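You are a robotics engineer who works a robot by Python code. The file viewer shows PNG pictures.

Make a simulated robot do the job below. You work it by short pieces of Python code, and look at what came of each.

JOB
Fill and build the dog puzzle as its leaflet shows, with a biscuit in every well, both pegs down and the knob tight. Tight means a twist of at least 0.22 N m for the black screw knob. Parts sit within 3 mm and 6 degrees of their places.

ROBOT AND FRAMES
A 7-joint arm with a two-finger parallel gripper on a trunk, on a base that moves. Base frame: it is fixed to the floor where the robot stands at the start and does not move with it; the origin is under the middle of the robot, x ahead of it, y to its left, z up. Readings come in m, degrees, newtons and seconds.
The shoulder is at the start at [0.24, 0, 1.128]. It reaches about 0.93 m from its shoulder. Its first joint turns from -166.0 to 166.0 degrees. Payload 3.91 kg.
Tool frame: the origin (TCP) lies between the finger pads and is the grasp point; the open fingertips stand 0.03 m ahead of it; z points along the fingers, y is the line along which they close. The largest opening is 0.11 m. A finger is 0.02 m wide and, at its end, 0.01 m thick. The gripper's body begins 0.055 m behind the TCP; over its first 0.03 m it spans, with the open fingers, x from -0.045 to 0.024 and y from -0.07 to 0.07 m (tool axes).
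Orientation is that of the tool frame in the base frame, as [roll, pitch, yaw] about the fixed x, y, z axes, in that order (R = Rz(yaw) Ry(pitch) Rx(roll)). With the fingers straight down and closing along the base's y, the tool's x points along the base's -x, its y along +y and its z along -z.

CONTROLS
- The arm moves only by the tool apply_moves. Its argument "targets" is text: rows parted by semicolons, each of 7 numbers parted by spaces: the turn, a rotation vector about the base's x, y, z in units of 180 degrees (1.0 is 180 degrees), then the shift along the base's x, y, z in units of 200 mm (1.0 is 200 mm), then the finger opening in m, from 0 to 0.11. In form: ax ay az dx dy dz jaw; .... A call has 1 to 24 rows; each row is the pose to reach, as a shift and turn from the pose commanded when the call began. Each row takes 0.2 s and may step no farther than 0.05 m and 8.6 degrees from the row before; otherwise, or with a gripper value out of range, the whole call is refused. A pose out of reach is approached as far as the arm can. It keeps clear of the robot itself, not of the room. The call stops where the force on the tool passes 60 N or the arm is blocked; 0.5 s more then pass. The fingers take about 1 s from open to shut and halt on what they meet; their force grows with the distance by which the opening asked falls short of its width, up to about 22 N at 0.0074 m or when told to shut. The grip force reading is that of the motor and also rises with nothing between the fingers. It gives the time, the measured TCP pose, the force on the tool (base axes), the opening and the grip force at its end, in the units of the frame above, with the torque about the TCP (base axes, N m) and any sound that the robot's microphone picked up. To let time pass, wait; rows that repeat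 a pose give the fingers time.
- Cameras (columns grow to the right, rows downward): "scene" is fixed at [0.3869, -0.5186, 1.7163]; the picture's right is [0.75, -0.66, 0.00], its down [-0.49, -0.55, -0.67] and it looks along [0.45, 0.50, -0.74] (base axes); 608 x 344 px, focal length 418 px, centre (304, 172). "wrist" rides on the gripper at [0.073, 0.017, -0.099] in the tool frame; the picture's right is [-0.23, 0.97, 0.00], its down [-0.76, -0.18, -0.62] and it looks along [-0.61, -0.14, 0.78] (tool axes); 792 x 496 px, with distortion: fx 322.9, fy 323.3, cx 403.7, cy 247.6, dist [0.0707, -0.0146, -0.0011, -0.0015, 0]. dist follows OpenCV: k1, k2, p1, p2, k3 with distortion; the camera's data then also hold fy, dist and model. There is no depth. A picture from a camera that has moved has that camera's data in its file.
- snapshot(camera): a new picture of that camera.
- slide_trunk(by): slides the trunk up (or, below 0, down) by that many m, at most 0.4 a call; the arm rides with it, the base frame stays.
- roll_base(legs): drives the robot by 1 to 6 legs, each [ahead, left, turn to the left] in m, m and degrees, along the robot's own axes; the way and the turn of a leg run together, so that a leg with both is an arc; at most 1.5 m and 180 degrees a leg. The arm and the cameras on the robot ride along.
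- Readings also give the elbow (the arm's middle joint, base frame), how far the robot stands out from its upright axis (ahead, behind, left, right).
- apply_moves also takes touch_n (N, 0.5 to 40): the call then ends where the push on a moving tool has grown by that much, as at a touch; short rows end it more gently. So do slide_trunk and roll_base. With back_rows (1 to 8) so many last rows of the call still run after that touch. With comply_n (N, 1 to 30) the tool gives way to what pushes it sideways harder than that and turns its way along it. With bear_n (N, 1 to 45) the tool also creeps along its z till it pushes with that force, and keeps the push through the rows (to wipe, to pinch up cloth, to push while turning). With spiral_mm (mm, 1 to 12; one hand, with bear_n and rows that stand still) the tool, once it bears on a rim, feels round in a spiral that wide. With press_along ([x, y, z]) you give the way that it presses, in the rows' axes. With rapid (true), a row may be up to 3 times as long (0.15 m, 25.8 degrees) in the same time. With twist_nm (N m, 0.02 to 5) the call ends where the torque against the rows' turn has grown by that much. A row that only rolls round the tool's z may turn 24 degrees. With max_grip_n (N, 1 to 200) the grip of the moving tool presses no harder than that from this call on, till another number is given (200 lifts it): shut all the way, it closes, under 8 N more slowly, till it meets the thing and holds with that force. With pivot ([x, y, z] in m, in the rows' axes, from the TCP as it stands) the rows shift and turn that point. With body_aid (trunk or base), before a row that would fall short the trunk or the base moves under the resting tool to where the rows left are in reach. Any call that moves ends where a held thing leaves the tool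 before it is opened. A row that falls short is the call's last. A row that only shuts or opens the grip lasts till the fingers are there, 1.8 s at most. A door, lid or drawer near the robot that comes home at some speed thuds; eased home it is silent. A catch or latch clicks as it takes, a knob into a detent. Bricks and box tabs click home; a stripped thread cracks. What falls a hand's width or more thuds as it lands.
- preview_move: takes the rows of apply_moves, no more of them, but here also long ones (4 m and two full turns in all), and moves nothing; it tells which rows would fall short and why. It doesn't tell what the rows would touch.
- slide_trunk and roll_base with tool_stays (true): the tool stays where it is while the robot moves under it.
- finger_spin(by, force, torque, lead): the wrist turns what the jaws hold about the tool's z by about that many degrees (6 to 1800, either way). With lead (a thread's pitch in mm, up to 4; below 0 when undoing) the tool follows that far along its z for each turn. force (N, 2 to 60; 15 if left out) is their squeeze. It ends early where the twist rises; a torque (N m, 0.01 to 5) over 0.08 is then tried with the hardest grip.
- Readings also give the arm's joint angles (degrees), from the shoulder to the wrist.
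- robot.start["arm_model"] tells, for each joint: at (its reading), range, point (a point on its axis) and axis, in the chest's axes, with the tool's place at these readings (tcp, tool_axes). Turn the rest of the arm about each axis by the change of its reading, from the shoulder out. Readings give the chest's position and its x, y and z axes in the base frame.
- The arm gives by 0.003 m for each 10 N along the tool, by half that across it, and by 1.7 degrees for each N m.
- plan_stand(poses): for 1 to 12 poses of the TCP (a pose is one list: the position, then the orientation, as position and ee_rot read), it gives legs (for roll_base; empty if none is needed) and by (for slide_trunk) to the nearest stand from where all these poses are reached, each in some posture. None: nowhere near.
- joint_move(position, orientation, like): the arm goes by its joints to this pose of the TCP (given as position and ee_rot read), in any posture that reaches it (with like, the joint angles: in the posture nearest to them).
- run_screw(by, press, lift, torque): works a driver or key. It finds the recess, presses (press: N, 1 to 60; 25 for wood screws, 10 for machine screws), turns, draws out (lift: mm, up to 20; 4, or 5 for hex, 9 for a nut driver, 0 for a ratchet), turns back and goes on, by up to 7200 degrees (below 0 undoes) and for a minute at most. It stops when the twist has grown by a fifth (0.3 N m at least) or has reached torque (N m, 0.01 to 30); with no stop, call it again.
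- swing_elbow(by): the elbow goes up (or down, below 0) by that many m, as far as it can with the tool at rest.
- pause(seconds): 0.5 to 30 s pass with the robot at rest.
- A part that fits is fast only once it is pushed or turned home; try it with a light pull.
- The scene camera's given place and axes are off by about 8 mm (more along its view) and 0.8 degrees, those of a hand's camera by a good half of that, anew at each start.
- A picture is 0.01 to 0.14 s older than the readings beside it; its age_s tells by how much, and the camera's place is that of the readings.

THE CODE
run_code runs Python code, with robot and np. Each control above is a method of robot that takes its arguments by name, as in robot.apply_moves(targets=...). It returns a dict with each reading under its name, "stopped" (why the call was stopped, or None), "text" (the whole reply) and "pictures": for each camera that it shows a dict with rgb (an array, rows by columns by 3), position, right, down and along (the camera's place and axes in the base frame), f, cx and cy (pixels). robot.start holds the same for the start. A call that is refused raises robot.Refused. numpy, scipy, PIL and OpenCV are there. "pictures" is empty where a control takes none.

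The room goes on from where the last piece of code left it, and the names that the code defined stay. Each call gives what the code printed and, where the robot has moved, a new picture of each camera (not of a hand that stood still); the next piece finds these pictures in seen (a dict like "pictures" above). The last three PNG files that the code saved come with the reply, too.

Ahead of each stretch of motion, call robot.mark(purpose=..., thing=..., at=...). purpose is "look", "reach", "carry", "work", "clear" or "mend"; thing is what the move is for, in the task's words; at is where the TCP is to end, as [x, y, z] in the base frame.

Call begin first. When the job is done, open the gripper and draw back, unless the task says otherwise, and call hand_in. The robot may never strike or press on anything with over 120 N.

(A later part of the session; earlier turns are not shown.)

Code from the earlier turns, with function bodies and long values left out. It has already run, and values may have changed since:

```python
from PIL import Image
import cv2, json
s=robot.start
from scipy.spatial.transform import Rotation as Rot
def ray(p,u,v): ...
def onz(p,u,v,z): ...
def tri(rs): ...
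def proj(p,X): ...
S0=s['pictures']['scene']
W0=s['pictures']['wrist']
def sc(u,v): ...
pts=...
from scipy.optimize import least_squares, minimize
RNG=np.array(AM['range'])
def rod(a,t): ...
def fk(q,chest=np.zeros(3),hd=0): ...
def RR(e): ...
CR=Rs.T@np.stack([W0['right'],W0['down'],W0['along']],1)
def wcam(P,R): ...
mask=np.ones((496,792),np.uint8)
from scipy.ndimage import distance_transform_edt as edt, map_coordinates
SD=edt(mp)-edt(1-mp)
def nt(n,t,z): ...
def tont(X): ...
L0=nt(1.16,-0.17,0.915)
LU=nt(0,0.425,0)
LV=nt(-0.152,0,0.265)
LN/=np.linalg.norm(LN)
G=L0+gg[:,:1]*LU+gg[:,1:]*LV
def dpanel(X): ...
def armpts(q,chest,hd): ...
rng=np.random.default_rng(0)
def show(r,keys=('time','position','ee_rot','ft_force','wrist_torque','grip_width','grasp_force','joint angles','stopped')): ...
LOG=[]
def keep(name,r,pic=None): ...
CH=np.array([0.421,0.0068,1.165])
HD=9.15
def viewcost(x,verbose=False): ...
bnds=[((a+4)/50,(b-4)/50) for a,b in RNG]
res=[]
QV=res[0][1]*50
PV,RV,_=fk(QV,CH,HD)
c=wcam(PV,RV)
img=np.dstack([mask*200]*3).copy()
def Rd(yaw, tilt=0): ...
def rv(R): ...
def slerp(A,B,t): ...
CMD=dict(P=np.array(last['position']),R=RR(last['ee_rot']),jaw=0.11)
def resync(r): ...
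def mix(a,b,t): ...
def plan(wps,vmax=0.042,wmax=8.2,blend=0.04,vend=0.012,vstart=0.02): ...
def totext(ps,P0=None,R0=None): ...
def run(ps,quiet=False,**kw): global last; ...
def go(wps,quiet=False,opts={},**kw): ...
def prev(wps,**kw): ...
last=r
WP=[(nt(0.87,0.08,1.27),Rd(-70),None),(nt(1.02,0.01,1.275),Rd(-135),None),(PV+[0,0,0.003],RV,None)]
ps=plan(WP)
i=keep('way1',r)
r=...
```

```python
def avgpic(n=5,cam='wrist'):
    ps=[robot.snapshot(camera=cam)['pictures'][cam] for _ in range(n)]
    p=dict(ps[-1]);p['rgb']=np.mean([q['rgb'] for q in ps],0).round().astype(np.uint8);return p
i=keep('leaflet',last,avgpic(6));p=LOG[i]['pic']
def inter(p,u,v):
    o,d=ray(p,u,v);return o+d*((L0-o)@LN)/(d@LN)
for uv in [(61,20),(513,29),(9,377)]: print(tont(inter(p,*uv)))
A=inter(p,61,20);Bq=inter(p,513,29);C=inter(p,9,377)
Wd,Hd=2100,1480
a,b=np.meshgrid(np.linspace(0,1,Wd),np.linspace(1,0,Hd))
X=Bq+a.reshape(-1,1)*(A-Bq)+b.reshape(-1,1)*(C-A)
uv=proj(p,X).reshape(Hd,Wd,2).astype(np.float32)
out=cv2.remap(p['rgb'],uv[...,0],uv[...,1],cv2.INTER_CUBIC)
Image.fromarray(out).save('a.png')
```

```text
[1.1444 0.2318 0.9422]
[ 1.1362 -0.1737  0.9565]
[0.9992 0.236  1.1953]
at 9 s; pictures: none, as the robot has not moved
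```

View /workdir/runs/start0/a.png

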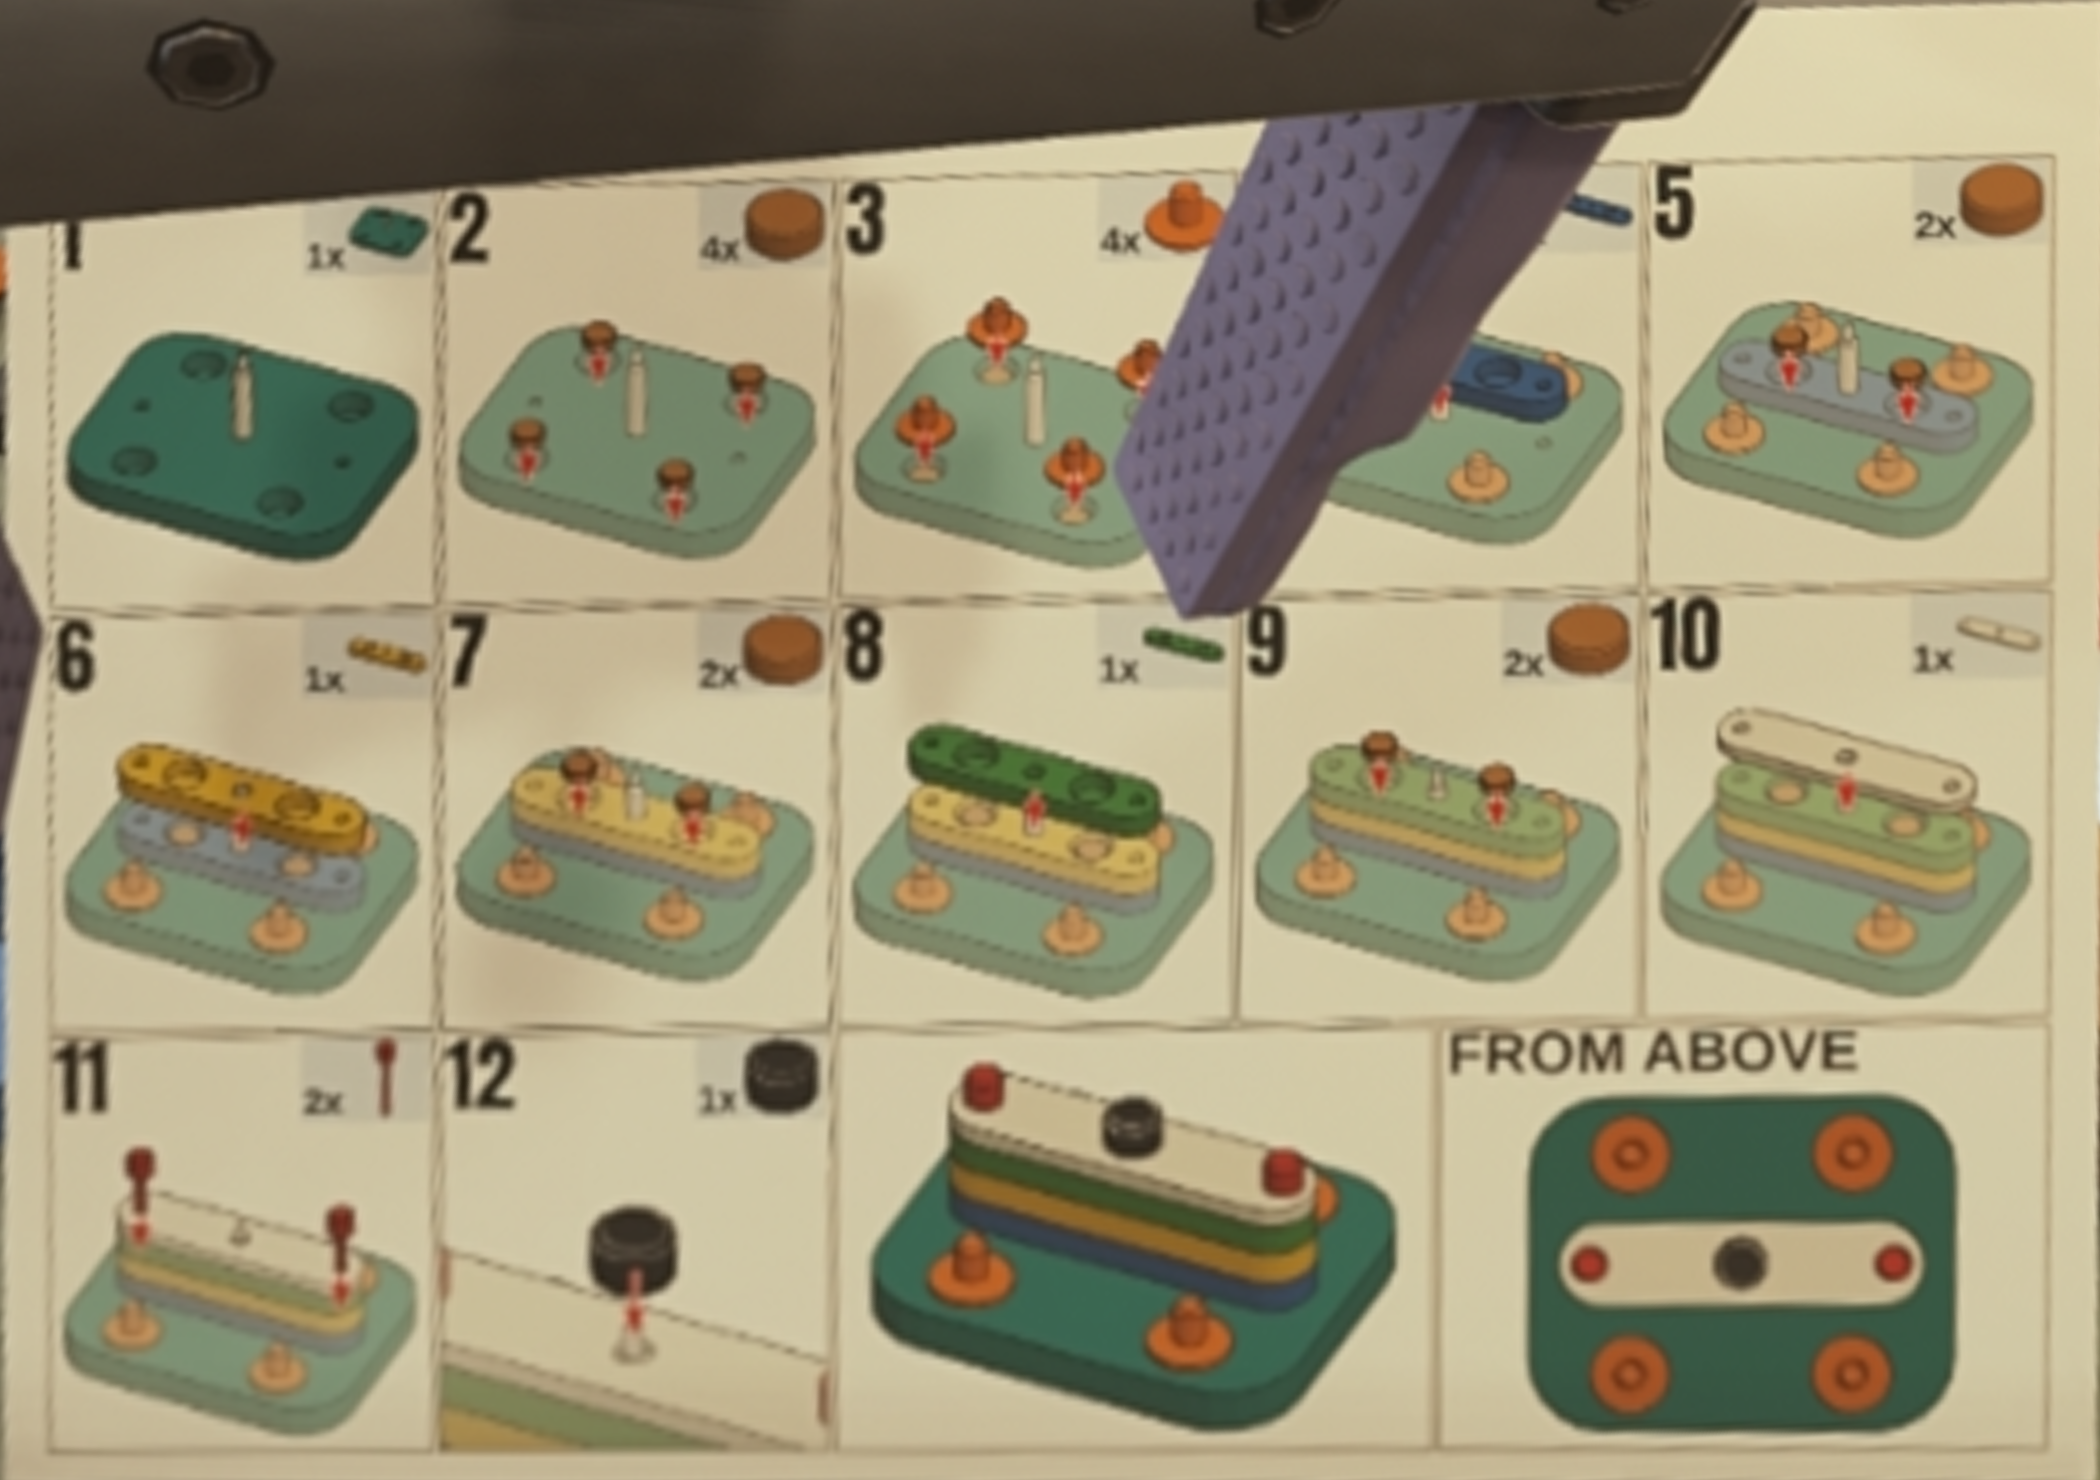

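```python
def crop(p,box,k=4,name='a.png',grid=True,over=None):
    if isinstance(p,int): p=LOG[p]['pic']
    x0,y0,x1,y1=[int(b) for b in box]
    M=np.array([[k,0,(-x0+0.5)*k-0.5],[0,k,(-y0+0.5)*k-0.5]],float)
    im=cv2.warpAffine(np.ascontiguousarray(p['rgb']),M,((x1-x0)*k,(y1-y0)*k),flags=cv2.INTER_CUBIC)
    f=lambda u,v:(int(round((u-x0+.5)*k-.5)),int(round((v-y0+.5)*k-.5)))
    if grid:
        st=20 if k<6 else 10
        for u in range((x0//st+1)*st,x1,st):
            x=f(u,0)[0];cv2.line(im,(x,0),(x,8),(255,255,255),1);cv2.putText(im,str(u),(x-12,20),0,0.4,(255,255,255),1)
        for v in range((y0//st+1)*st,y1,st):
            y=f(0,v)[1];cv2.line(im,(0,y),(8,y),(255,255,255),1);cv2.putText(im,str(v),(10,y+4),0,0.4,(255,255,255),1)
    for uv,col in (over or []):
        for u,v in uv: cv2.circle(im,f(u,v),1,col,-1)
    if name: Image.fromarray(im).save(name)
    return im
crop(1,(0,0,460,340),4,'a.png');crop(4,(500,0,792,280),5,'b.png');crop(3,(190,0,520,320),5,'c.png')
```

```text
at 9 s; pictures: a.png, b.png, c.png
```

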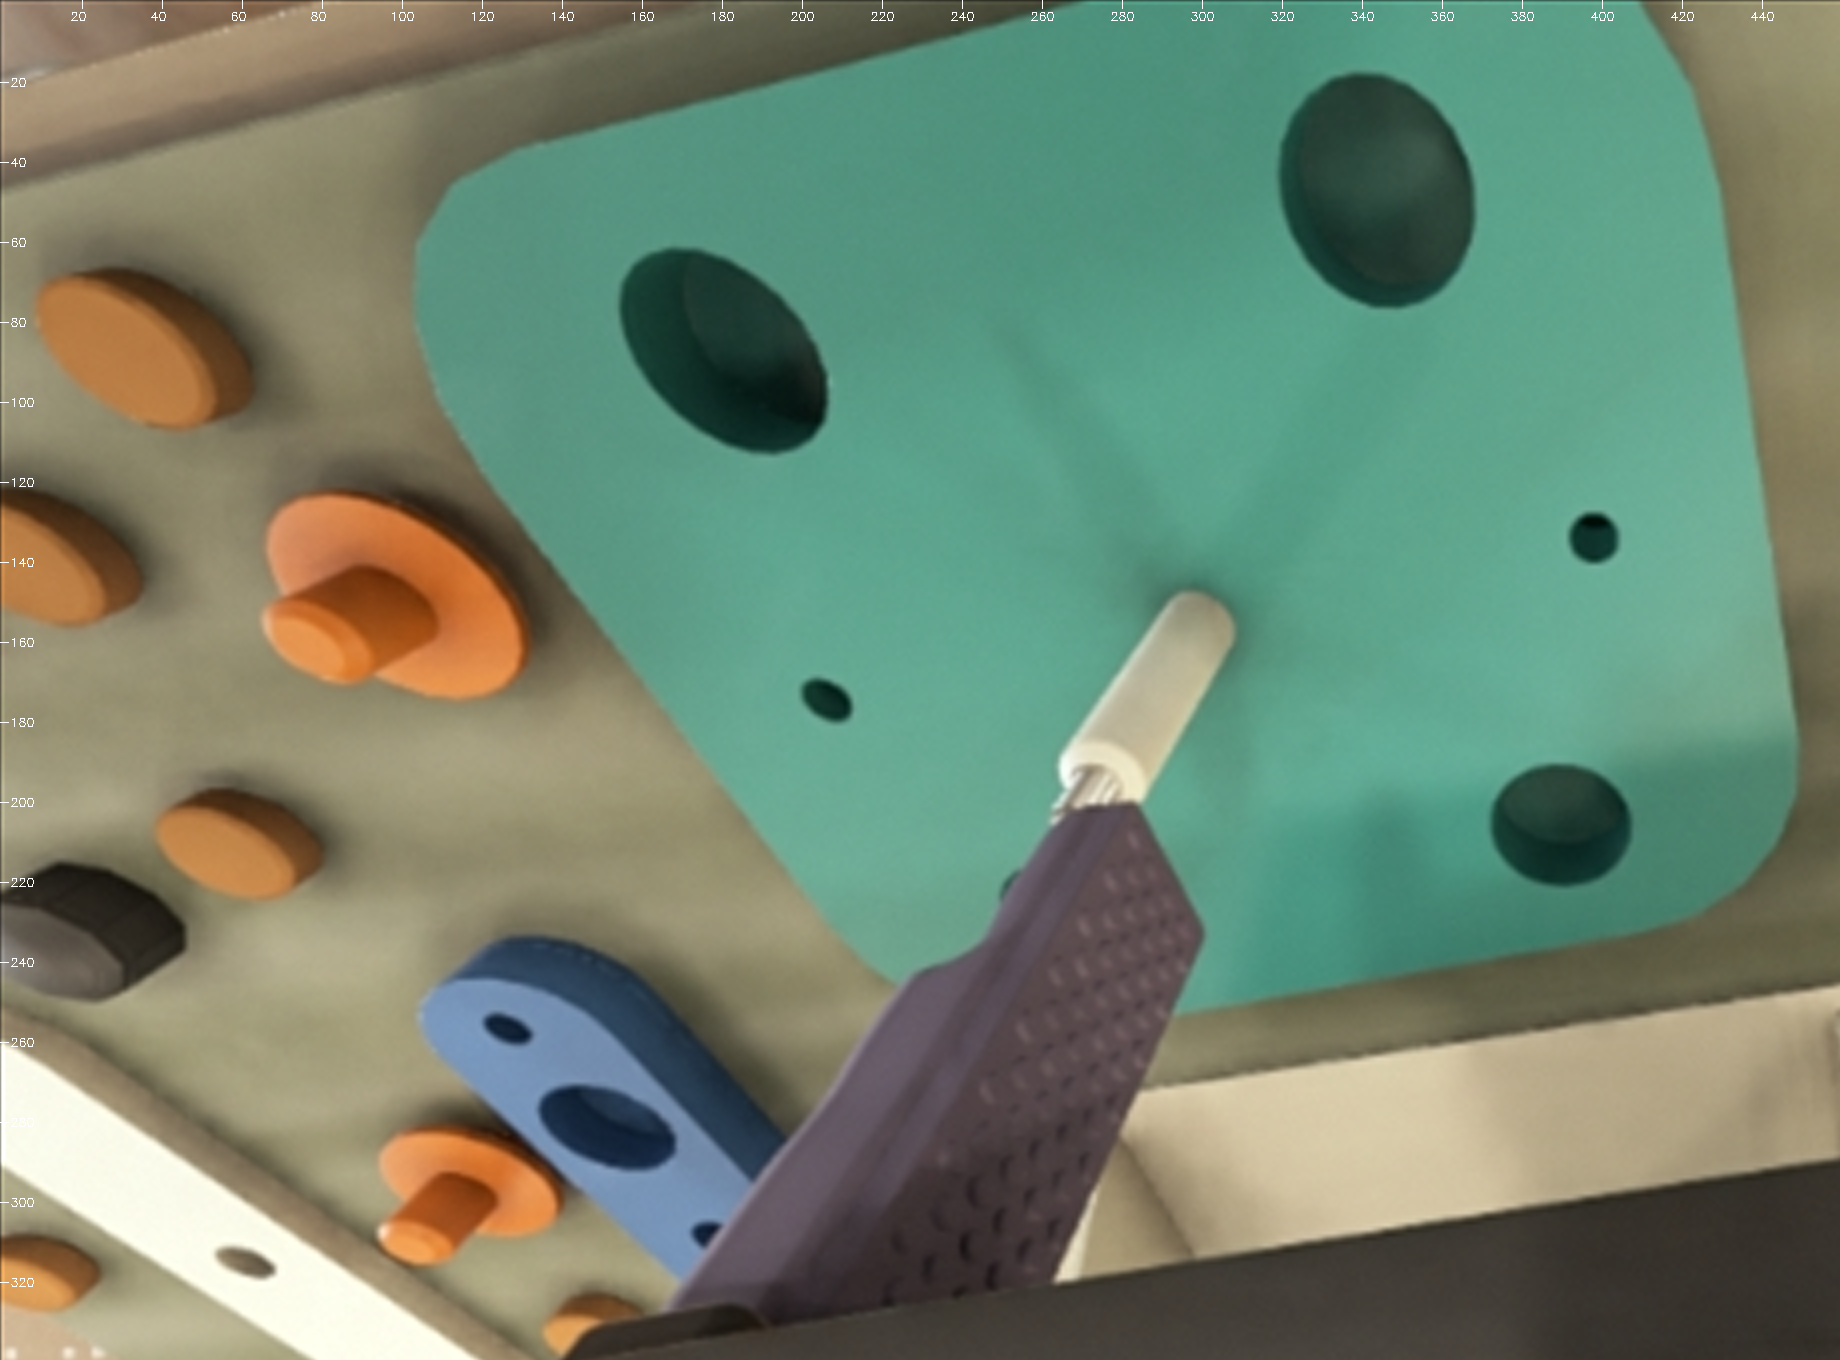

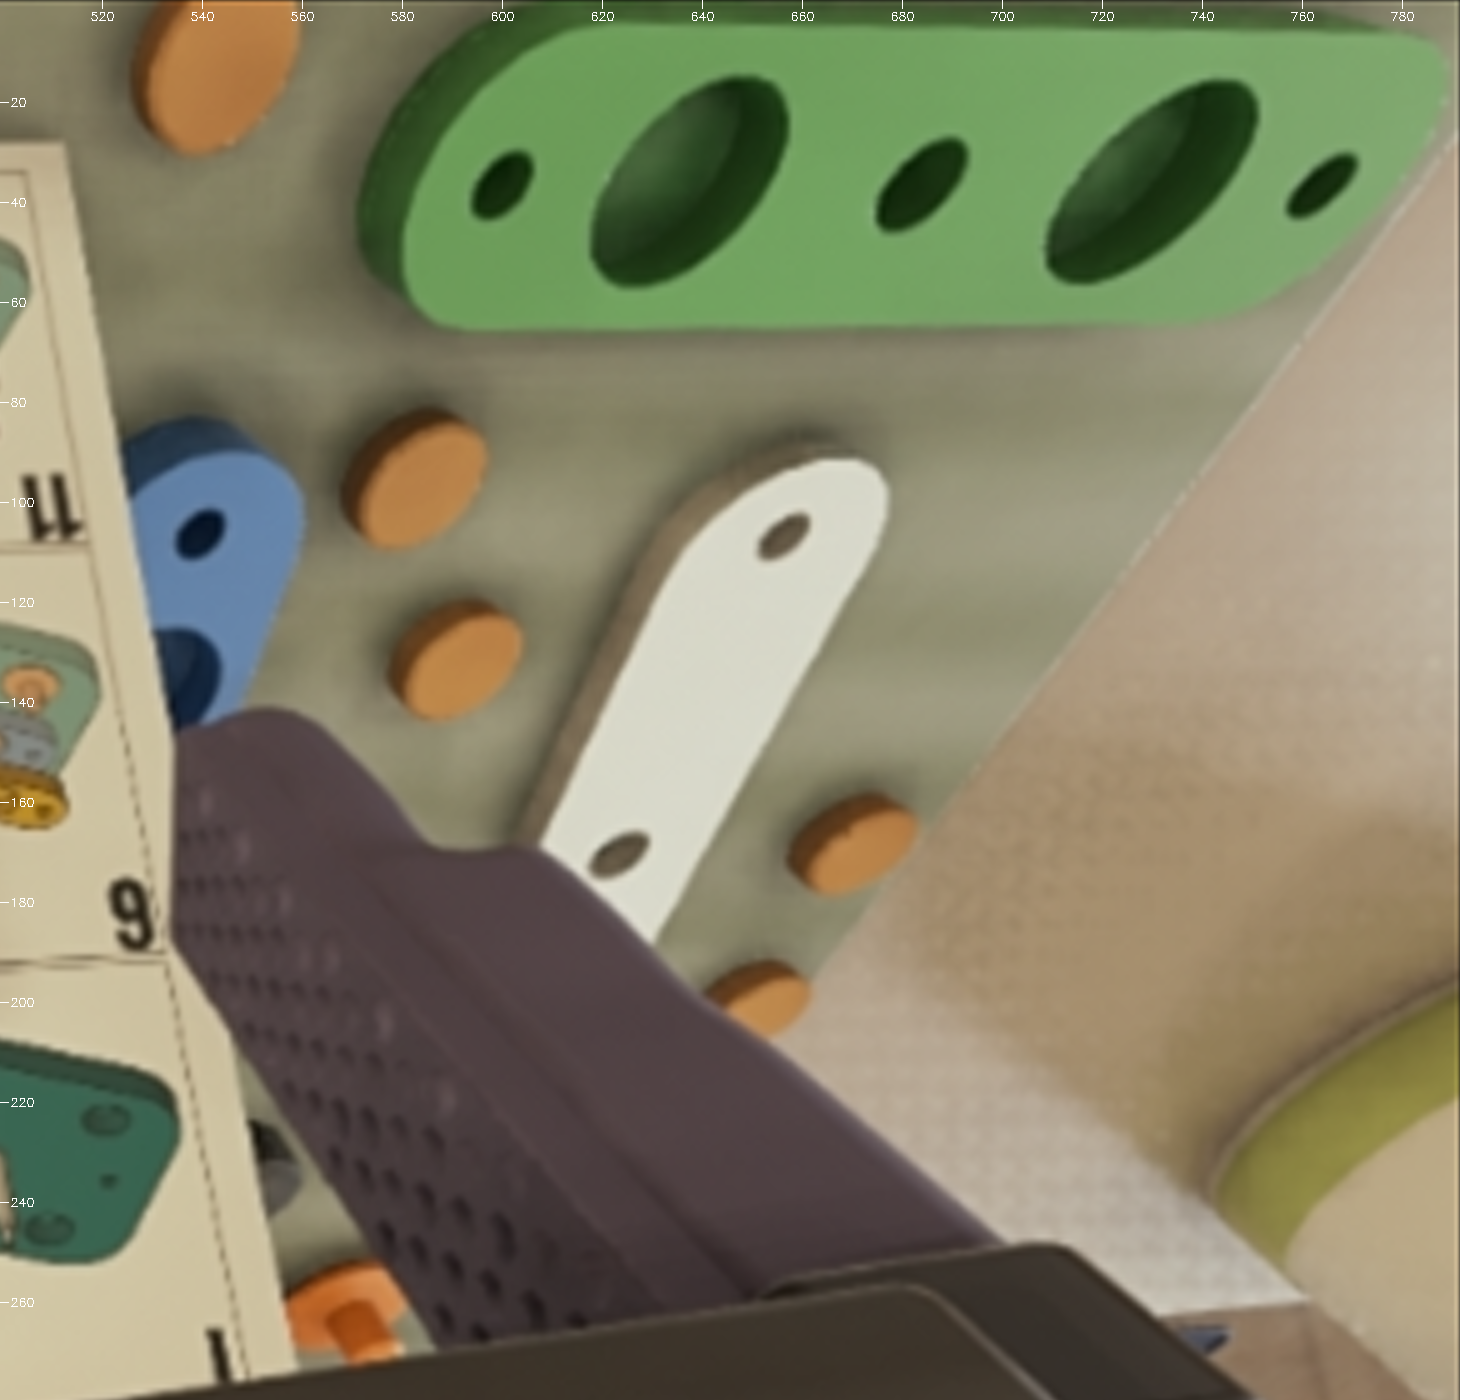

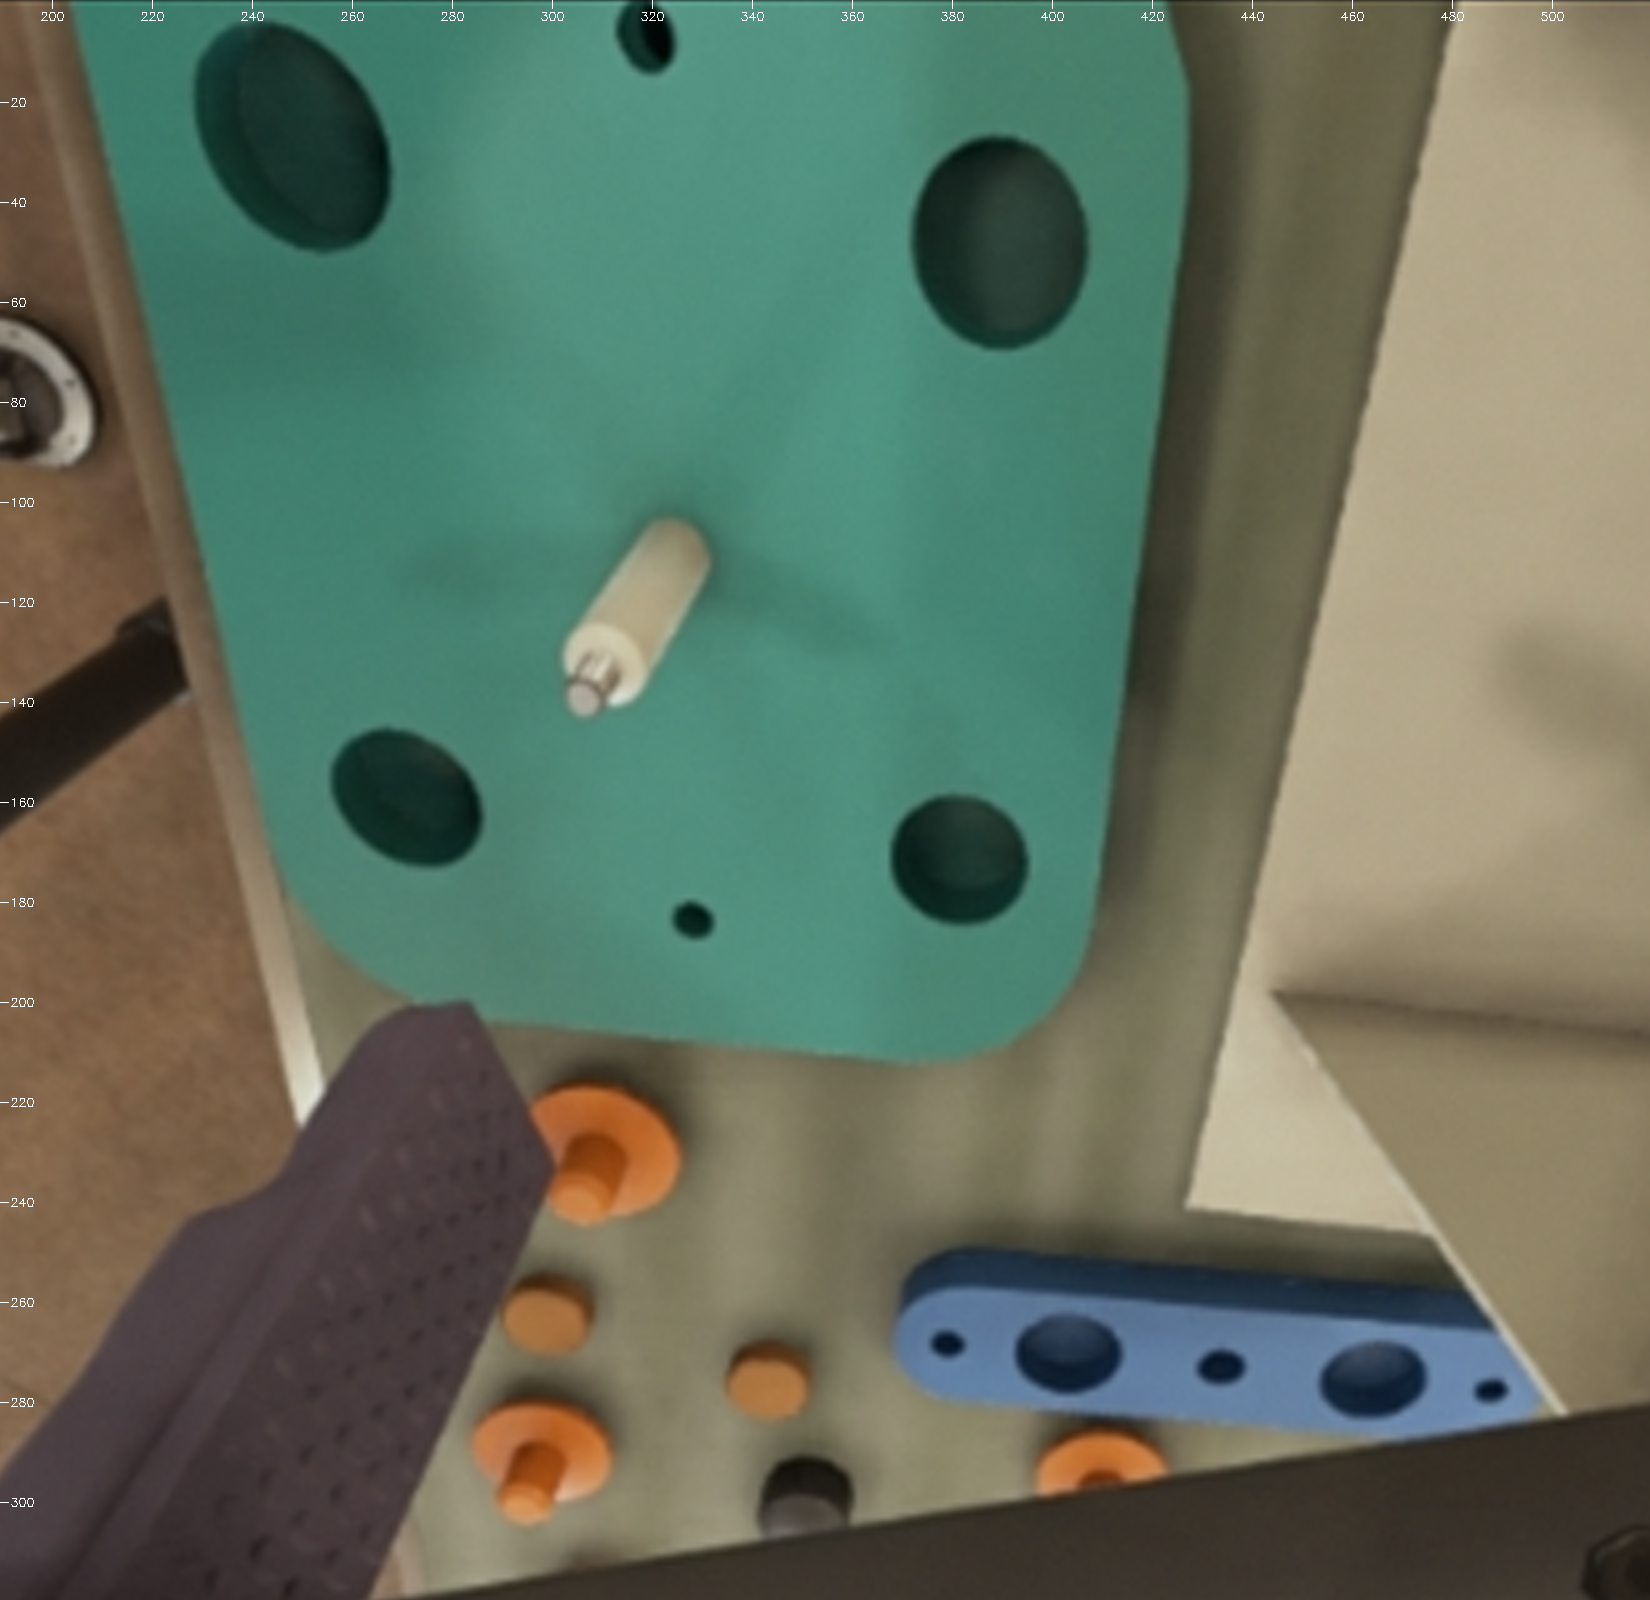

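```python
Wa=(nt(1.06,-0.075,1.268),Rd(-160,4),None)
Wb=(nt(0.93,-0.2,1.25),Rd(-90),None)
Wc=(nt(0.84,-0.27,1.13),Rd(-10),None)
c=wcam(Wa[0],Wa[1]);print(proj(c,[nt(1.0,-0.17,1.19),nt(1.0,0.05,1.19),nt(1.0,0.24,1.19),nt(1.03,-0.17,1.15)]))
prev([Wa,Wb,Wc,(nt(0.75,-0.2,1.02),Rd(0),0.05),(nt(0.705,-0.177,0.95),Rd(0),0.05)])
```

```text
[[ 526.049   241.0362]
 [ 195.7593  213.2499]
 [-180.2584  180.3211]
 [ 525.7206  174.374 ]]
28 would fall short: row 22, 23, 24 (row 22: joint 4 at its end (1 is at the shoulder); short by 0.034 m and 1.0 degrees; the last pose is in reach with the trunk moved by -0.2 m; with body_aid the robot looks for a place from which the rows are in reach)
at 9 s; pictures: scene, wrist
```

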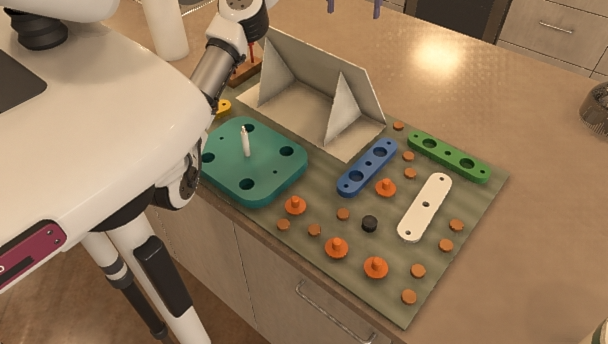

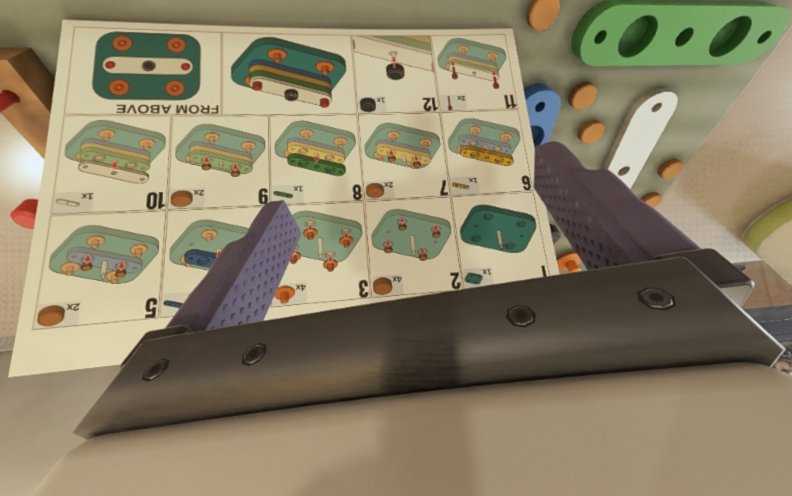

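```python
for q4 in (130,140,147): 
    p,R,P=fk([0,90,0,q4,0,0,0]);print(q4,np.linalg.norm(P[5]-P[1]))
Wc=(nt(0.90,-0.27,1.12),Rd(0),None)
robot.mark(purpose='look',thing='leaflet',at=Wa[0].tolist())
r=go([Wa]);i=keep('header',r,avgpic(3));Image.fromarray(LOG[i]['pic']['rgb'][::-1,::-1]).resize((1584,992),Image.LANCZOS).save('a.png')
prev([Wb,Wc])
```

```text
130 0.3682857570525961
140 0.31260198063007366
147 0.27218180233160455
time=9.9 | position=[1.0589, 0.0906, 1.2692] | ee_rot=[-179.8, 4.1, 29.1] | ft_force=[0.6, 0.3, 0.3] | wrist_torque=[-0.04, -0.04, 0.01] | grip_width=0.1099 | grasp_force=0.0 | joint angles=[-38.1, 120.6, 82.6, 68.5, -120.4, -109.1, 122.5] | stopped=None
   > joints allow a turn about the tool's z of: [50.0, -290.0]
   nt [ 1.0602 -0.0743  1.2692] err mm [0.1 0.7 1.2] deg [0.13 0.18 0.19] rows 4 chest z 1.1665
20 every row is in reach
at 10 s; pictures: scene, wrist, a.png
```

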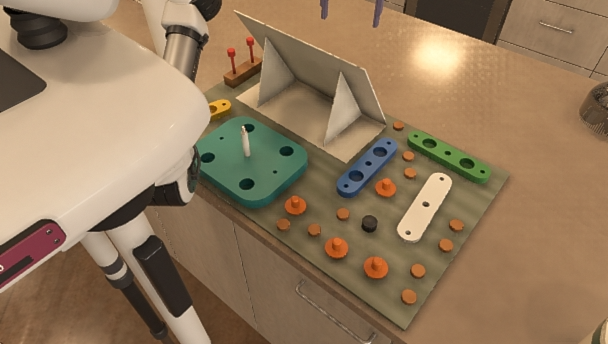

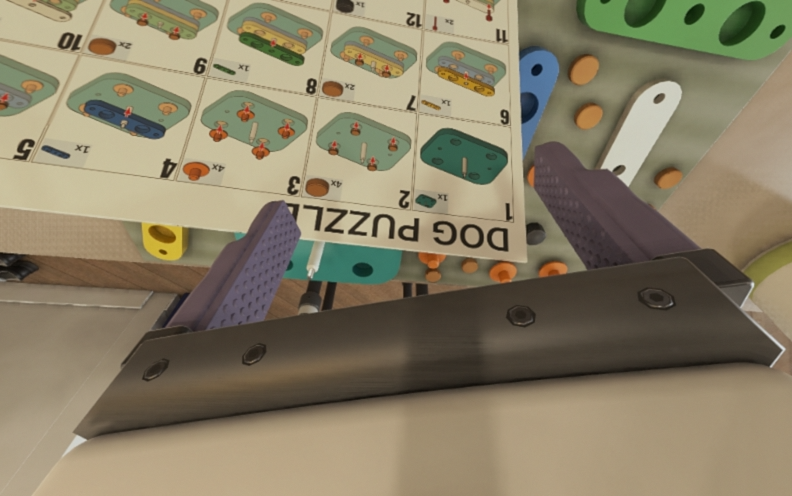

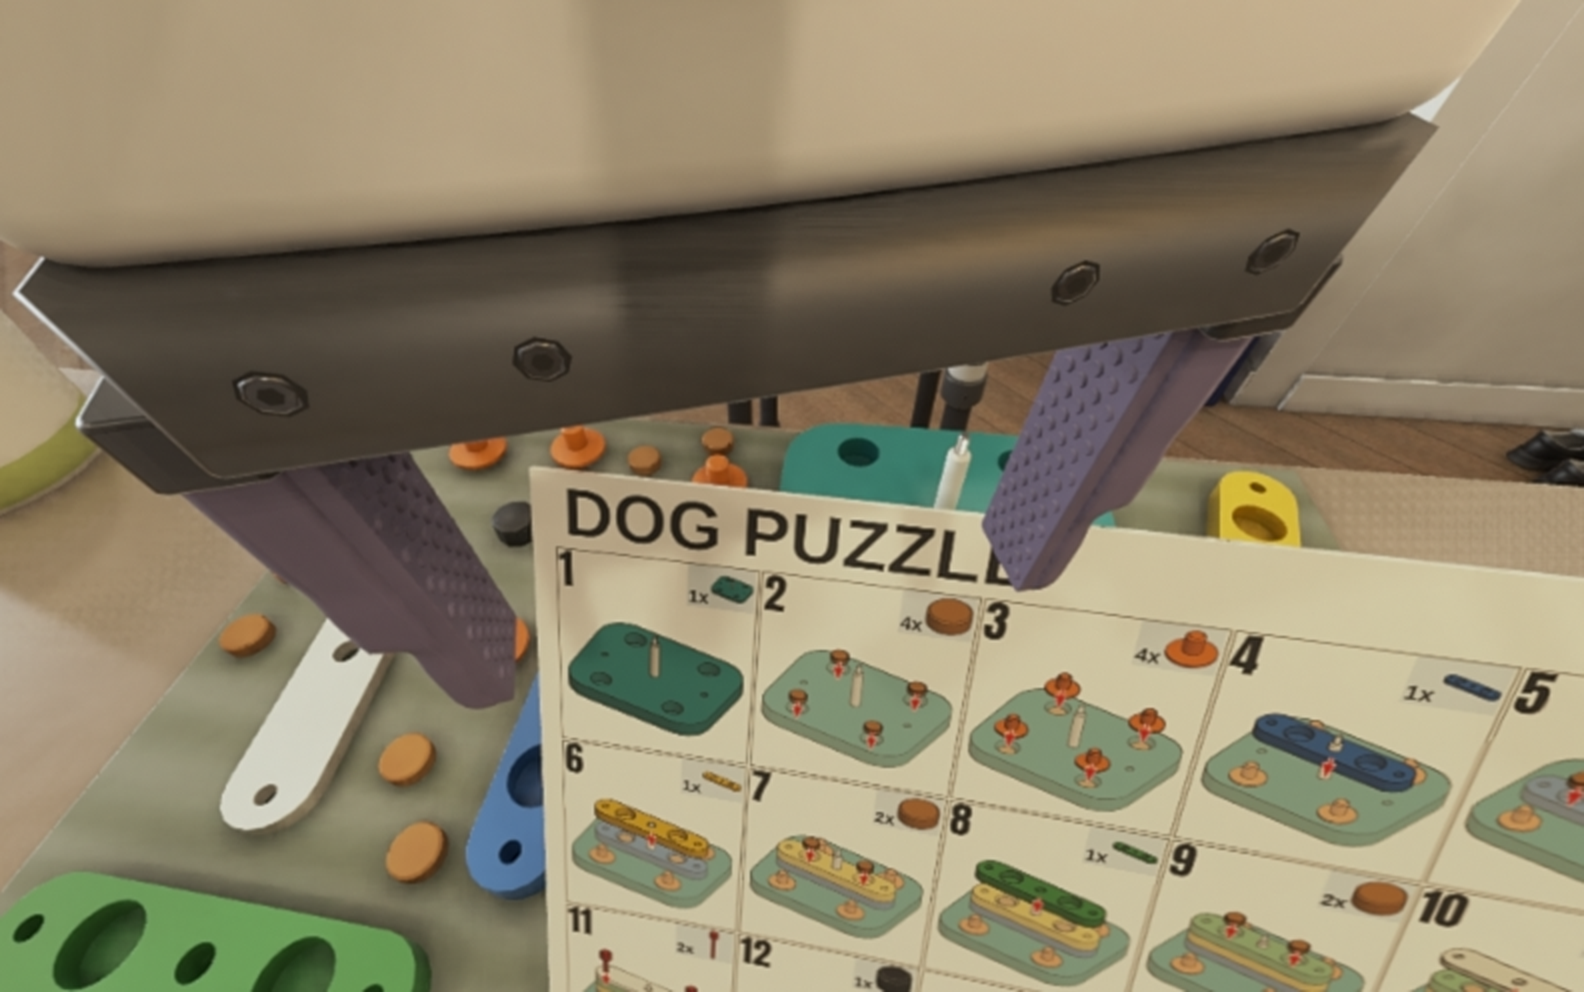

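```python
robot.mark(purpose='reach',thing='biscuit',at=Wc[0].tolist())
ps=plan([Wb,Wc]);print(len(ps))
r=run(ps[:10]);i=keep('way2',r,avgpic(3));Image.fromarray(LOG[i]['pic']['rgb']).save('a.png')
if not r['stopped']:
    r=run(ps[10:]);i=keep('way3',r,avgpic(3))
```

```text
20
time=12.4 | position=[0.9491, -0.0586, 1.2323] | ee_rot=[-179.8, 0.1, 109.3] | ft_force=[-0.1, 0.2, 0.4] | wrist_torque=[-0.02, -0.02, 0.02] | grip_width=0.1099 | grasp_force=0.1 | joint angles=[-38.1, 116.6, 69.3, 100.7, -120.9, -103.1, 8.8] | stopped=None
   > joints allow a turn about the tool's z of: [170.0, -180.0]
   nt [ 0.9286 -0.2047  1.2323] err mm [-0.5  1.5 -1.5] deg [-0.08  0.12  0.4 ] rows 10 chest z 1.1654
time=14.9 | position=[0.9308, -0.1263, 1.1183] | ee_rot=[179.8, 0.1, -171.0] | ft_force=[0.0, -0.2, 0.5] | wrist_torque=[0.0, 0.0, -0.01] | grip_width=0.1099 | grasp_force=0.0 | joint angles=[-30.3, 110.5, 79.3, 111.3, -112.8, -92.2, -83.1] | stopped=None
   > joints allow a turn about the tool's z of: [260.0, -90.0]
   nt [ 0.9001 -0.2688  1.1183] err mm [-0.1  1.2 -1.7] deg [ 0.21 -0.07  0.1 ] rows 10 chest z 1.1658
at 15 s; pictures: scene, wrist, a.png
```

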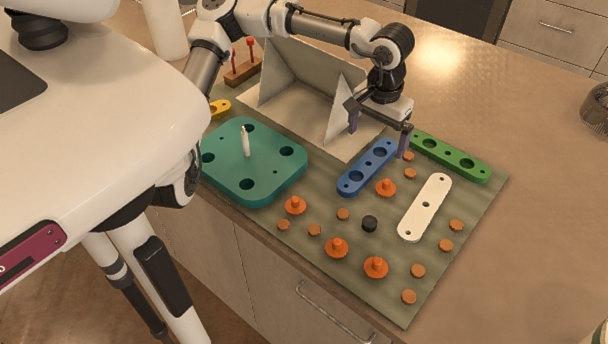

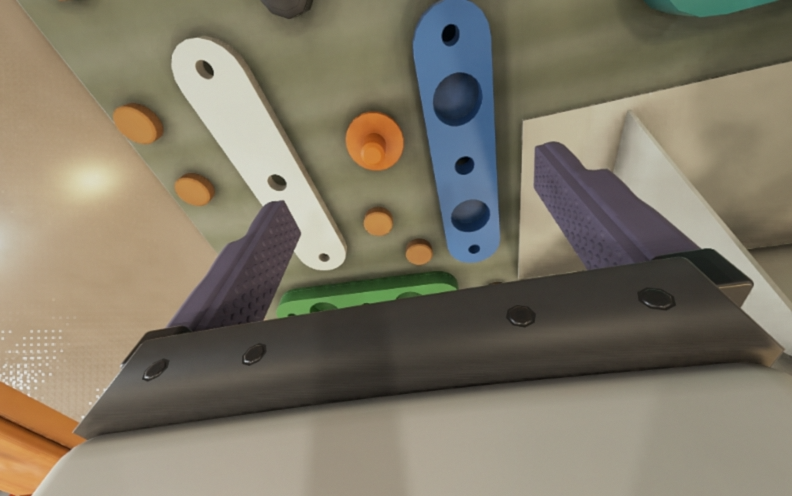

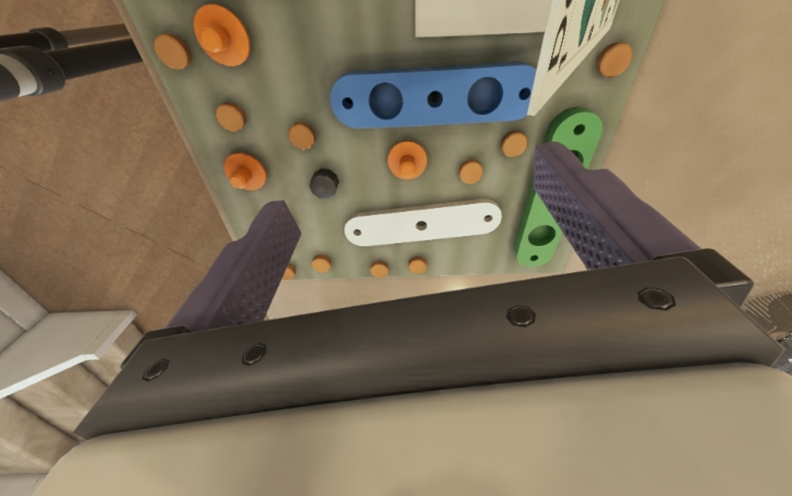

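```python
robot.mark(purpose='reach',thing='biscuit',at=nt(0.79,-0.27,1.12).tolist())
r=robot.roll_base(legs=[[-0.11,0,0]]);last=r;resync(r);print(r['text'])
i=keep('way4',r,avgpic(3));S2=avgpic(4,'scene')
```

```text
time: 16.6
position: [0.8208, -0.1447, 1.1193]
ee_rot: [179.8, 0.1, -171.1]
ft_force: [0.3, -0.3, -0.5]
wrist_torque: [-0.03, 0.02, 0.0]
grip_width: 0.1099
grasp_force: 0.0
joint angles: [-30.3, 110.5, 79.3, 111.3, -112.8, -92.2, -83.0]
elbow: [0.6904, 0.1952, 1.2976]
trunk travel left (down, up): [-0.681, 0.002]
robot x, y, heading: [0.1738, -0.0342, 9.1]
stands out: [0.666, 0.34, 0.34, 0.34]
chest position: [0.3115, -0.012, 1.1655]
chest axes: [[0.9872, 0.1597, -0.0004], [-0.1597, 0.9872, 0.0], [0.0004, 0.0001, 1.0]]
at 17 s; pictures: scene, wrist
```

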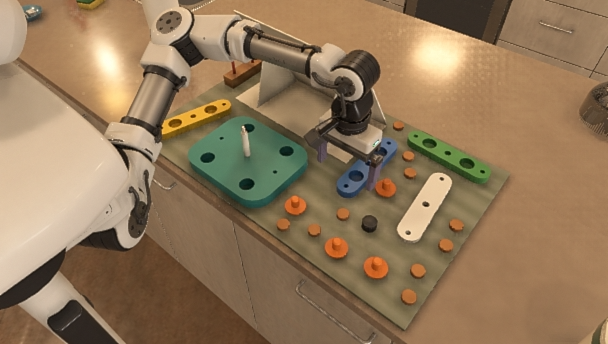

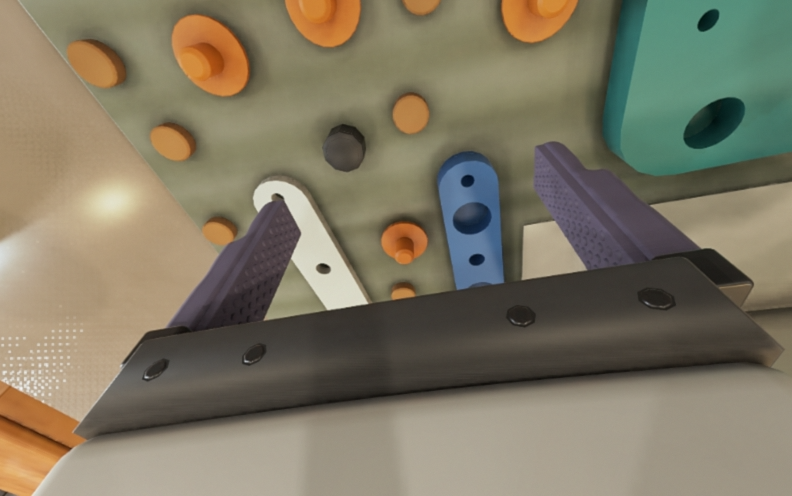

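```python
print([(i,l['name']) for i,l in enumerate(LOG)])
obs={0:{'wFL':(453,271)},
1:{'wFL':(344,47),'wFR':(181,87),'wBL':(390,206),'hL':(398,134),'hR':(206,175),'blue1':(127,257),'white':(61,315),'yel':(552,114),'yel2':(519,208)},
2:{'wFL':(350,41),'wFR':(204,77),'wBL':(391,188),'hL':(399,121),'hR':(224,159),'blue1':(148,238),'white':(83,296),'white1':(16,248),'yel':(539,102),'yel2':(510,190)},
3:{'wFL':(249,28),'wFR':(271,159),'wBL':(390,48),'wBR':(382,172),'hR':(328,184),'blue1':(379,268),'blue':(434,273),'blue2':(488,278)},
4:{'green1':(600,37),'green':(684,37),'green2':(764,37),'blue2':(540,106),'white2':(656,107),'white':(623,170)},
5:{'green':(694,14),'green2':(777,32),'blue2':(537,70),'white2':(659,98),'wFR':(362,269)},
6:{'blue1':(348,103),'blue':(435,99),'blue2':(524,93),'white1':(357,232),'white':(421,225),'white2':(488,218),'green1':(579,129),'green2':(534,258)},
7:{'blue1':(450,34),'blue':(464,165),'blue2':(474,249),'white1':(205,69),'white':(277,182),'white2':(324,257)},
8:{'blue1':(467,180),'blue':(476,259),'white':(323,268),'hR':(708,20),'wBR':(714,122)},
'S':{k:sc(*pts[k][:2]) for k in ['wFL','wFR','wBL','wBR','hL','hR','yel','yel1','yel2','blue','blue1','blue2','green','green1','green2','white','white1','white2']}}
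names=list(obs['S'])
grp=lambda k:'base' if k[0] in 'wh' and not k.startswith('white') else ('white' if k.startswith('white') else 'bar')
CAL=np.zeros(12)
def camof(i,cal=None,dp=None):
    cal=CAL if cal is None else cal
    if isinstance(i,str):
        M=Rot.from_rotvec(cal[9:12]).as_matrix()@np.stack([S0['right'],S0['down'],S0['along']],1)
        return dict(position=S0['position']+cal[6:9],right=M[:,0],down=M[:,1],along=M[:,2],f=S0['f'],cx=S0['cx'],cy=S0['cy'],rgb=S0['rgb'])
    p=LOG[i]['pic'];M=np.stack([p['right'],p['down'],p['along']],1);Rt=LOG[i]['R']
    M=Rt@Rot.from_rotvec(cal[3:6]).as_matrix()@Rt.T@M;pos=p['position']+Rt@cal[:3]
    if dp is not None:
        Q=Rot.from_rotvec(dp[3:]).as_matrix();M=Q@M;pos=LOG[i]['P']+Q@(pos-LOG[i]['P'])+dp[:3]
    c=dict(p);c.update(position=pos,right=M[:,0],down=M[:,1],along=M[:,2]);return c
for i,l in enumerate(LOG):
    p=l['pic'];M=np.stack([p['right'],p['down'],p['along']],1)
    print(i,l['R'].T@(p['position']-l['P']),np.degrees(rv(l['R'].T@M@CR.T)).round(2))
x0=np.concatenate([np.zeros(12),[.945,.935,.923]]+[onz(S0,*sc(*pts[k][:2]),pts[k][2])[:2] for k in names])
def resid(x):
    zs=dict(zip(['base','bar','white'],x[12:15]));XY=x[15:].reshape(-1,2);o=[]
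    for i,ob in obs.items():
        c=camof(i,x[:12])
        for k,uv in ob.items(): o+=list(proj(c,[*XY[names.index(k)],zs[grp(k)]])[0]-uv)
    return np.concatenate([o,x[:3]/.004*.5,x[3:6]/.007*.5,x[6:9]/.008*.5,x[9:12]/.014*.5])
o=least_squares(resid,x0,x_scale=0.01);x=o.x
print(np.sqrt(np.mean(o.fun**2)),np.abs(o.fun).max());print(x[:3],np.degrees(x[3:6]),x[6:9],np.degrees(x[9:12]),x[12:15])
CAL=x[:12].copy();zs=dict(zip(['base','bar','white'],x[12:15]));F={k:np.array([*x[15+2*j:17+2*j],zs[grp(k)]]) for j,k in enumerate(names)}
for k in names: print(k,F[k],tont(F[k]))
```

```text
[(0, 'start'), (1, 'stand'), (2, 'stand2'), (3, 'way1'), (4, 'leaflet'), (5, 'header'), (6, 'way2'), (7, 'way3'), (8, 'way4')]
0 [ 0.0732  0.0168 -0.0991] [ 0. -0.  0.]
1 [ 0.0735  0.0179 -0.0999] [-0.2   0.04 -0.17]
2 [ 0.0737  0.0178 -0.098 ] [-0.25 -0.03 -0.18]
3 [ 0.0753  0.0159 -0.1005] [-0.03  0.08 -0.01]
4 [ 0.0722  0.0166 -0.0995] [-0.15  0.02 -0.01]
5 [ 0.0734  0.016  -0.1   ] [-0.22  0.22 -0.12]
6 [ 0.0745  0.0173 -0.101 ] [-0.19  0.2  -0.02]
7 [ 0.0736  0.0184 -0.0997] [-0.21 -0.01 -0.08]
8 [ 0.0723  0.0189 -0.1003] [-0.1   0.05 -0.13]
0.37399660934759743 1.2844099984750414
[-0.0024 -0.0016 -0.0015] [ 0.2657  0.2444 -0.1502] [-0.0016  0.0018 -0.0003] [0.2346 0.3708 0.1174] [0.9602 0.9521 0.9419]
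wFL [0.6875 0.2043 0.9602] [0.7108 0.0955 0.9602]
wFR [0.7088 0.0673 0.9602] [ 0.7107 -0.0432  0.9602]
wBL [0.8295 0.2268 0.9602] [0.8546 0.0957 0.9602]
wBR [0.8511 0.089  0.9602] [ 0.8546 -0.0438  0.9602]
hL [0.7554 0.2411 0.9602] [0.7837 0.1213 0.9602]
hR [0.7849 0.0519 0.9602] [ 0.7835 -0.0701  0.9602]
yel [0.7507 0.3789 0.9521] [0.8003 0.2582 0.9521]
yel1 [0.6563 0.3926 0.9521] [0.7092 0.2863 0.9521]
yel2 [0.8459 0.3653 0.9521] [0.8922 0.2301 0.9521]
blue [ 0.9819 -0.0768  0.9521] [ 0.9582 -0.2277  0.9521]
blue1 [ 0.8872 -0.0912  0.9521] [ 0.8624 -0.2274  0.9521]
blue2 [ 1.0768 -0.0619  0.9521] [ 1.0543 -0.2278  0.9521]
green [ 1.1605 -0.1873  0.9521] [ 1.1175 -0.3646  0.9521]
green1 [ 1.1509 -0.0921  0.9521] [ 1.1228 -0.2691  0.9521]
green2 [ 1.1696 -0.2828  0.9521] [ 1.1118 -0.4603  0.9521]
white [ 0.9922 -0.2494  0.9419] [ 0.9417 -0.3999  0.9419]
white1 [ 0.8993 -0.2717  0.9419] [ 0.8464 -0.4076  0.9419]
white2 [ 1.0855 -0.2264  0.9419] [ 1.0374 -0.3916  0.9419]
at 17 s; pictures: none, as the robot has not moved
```

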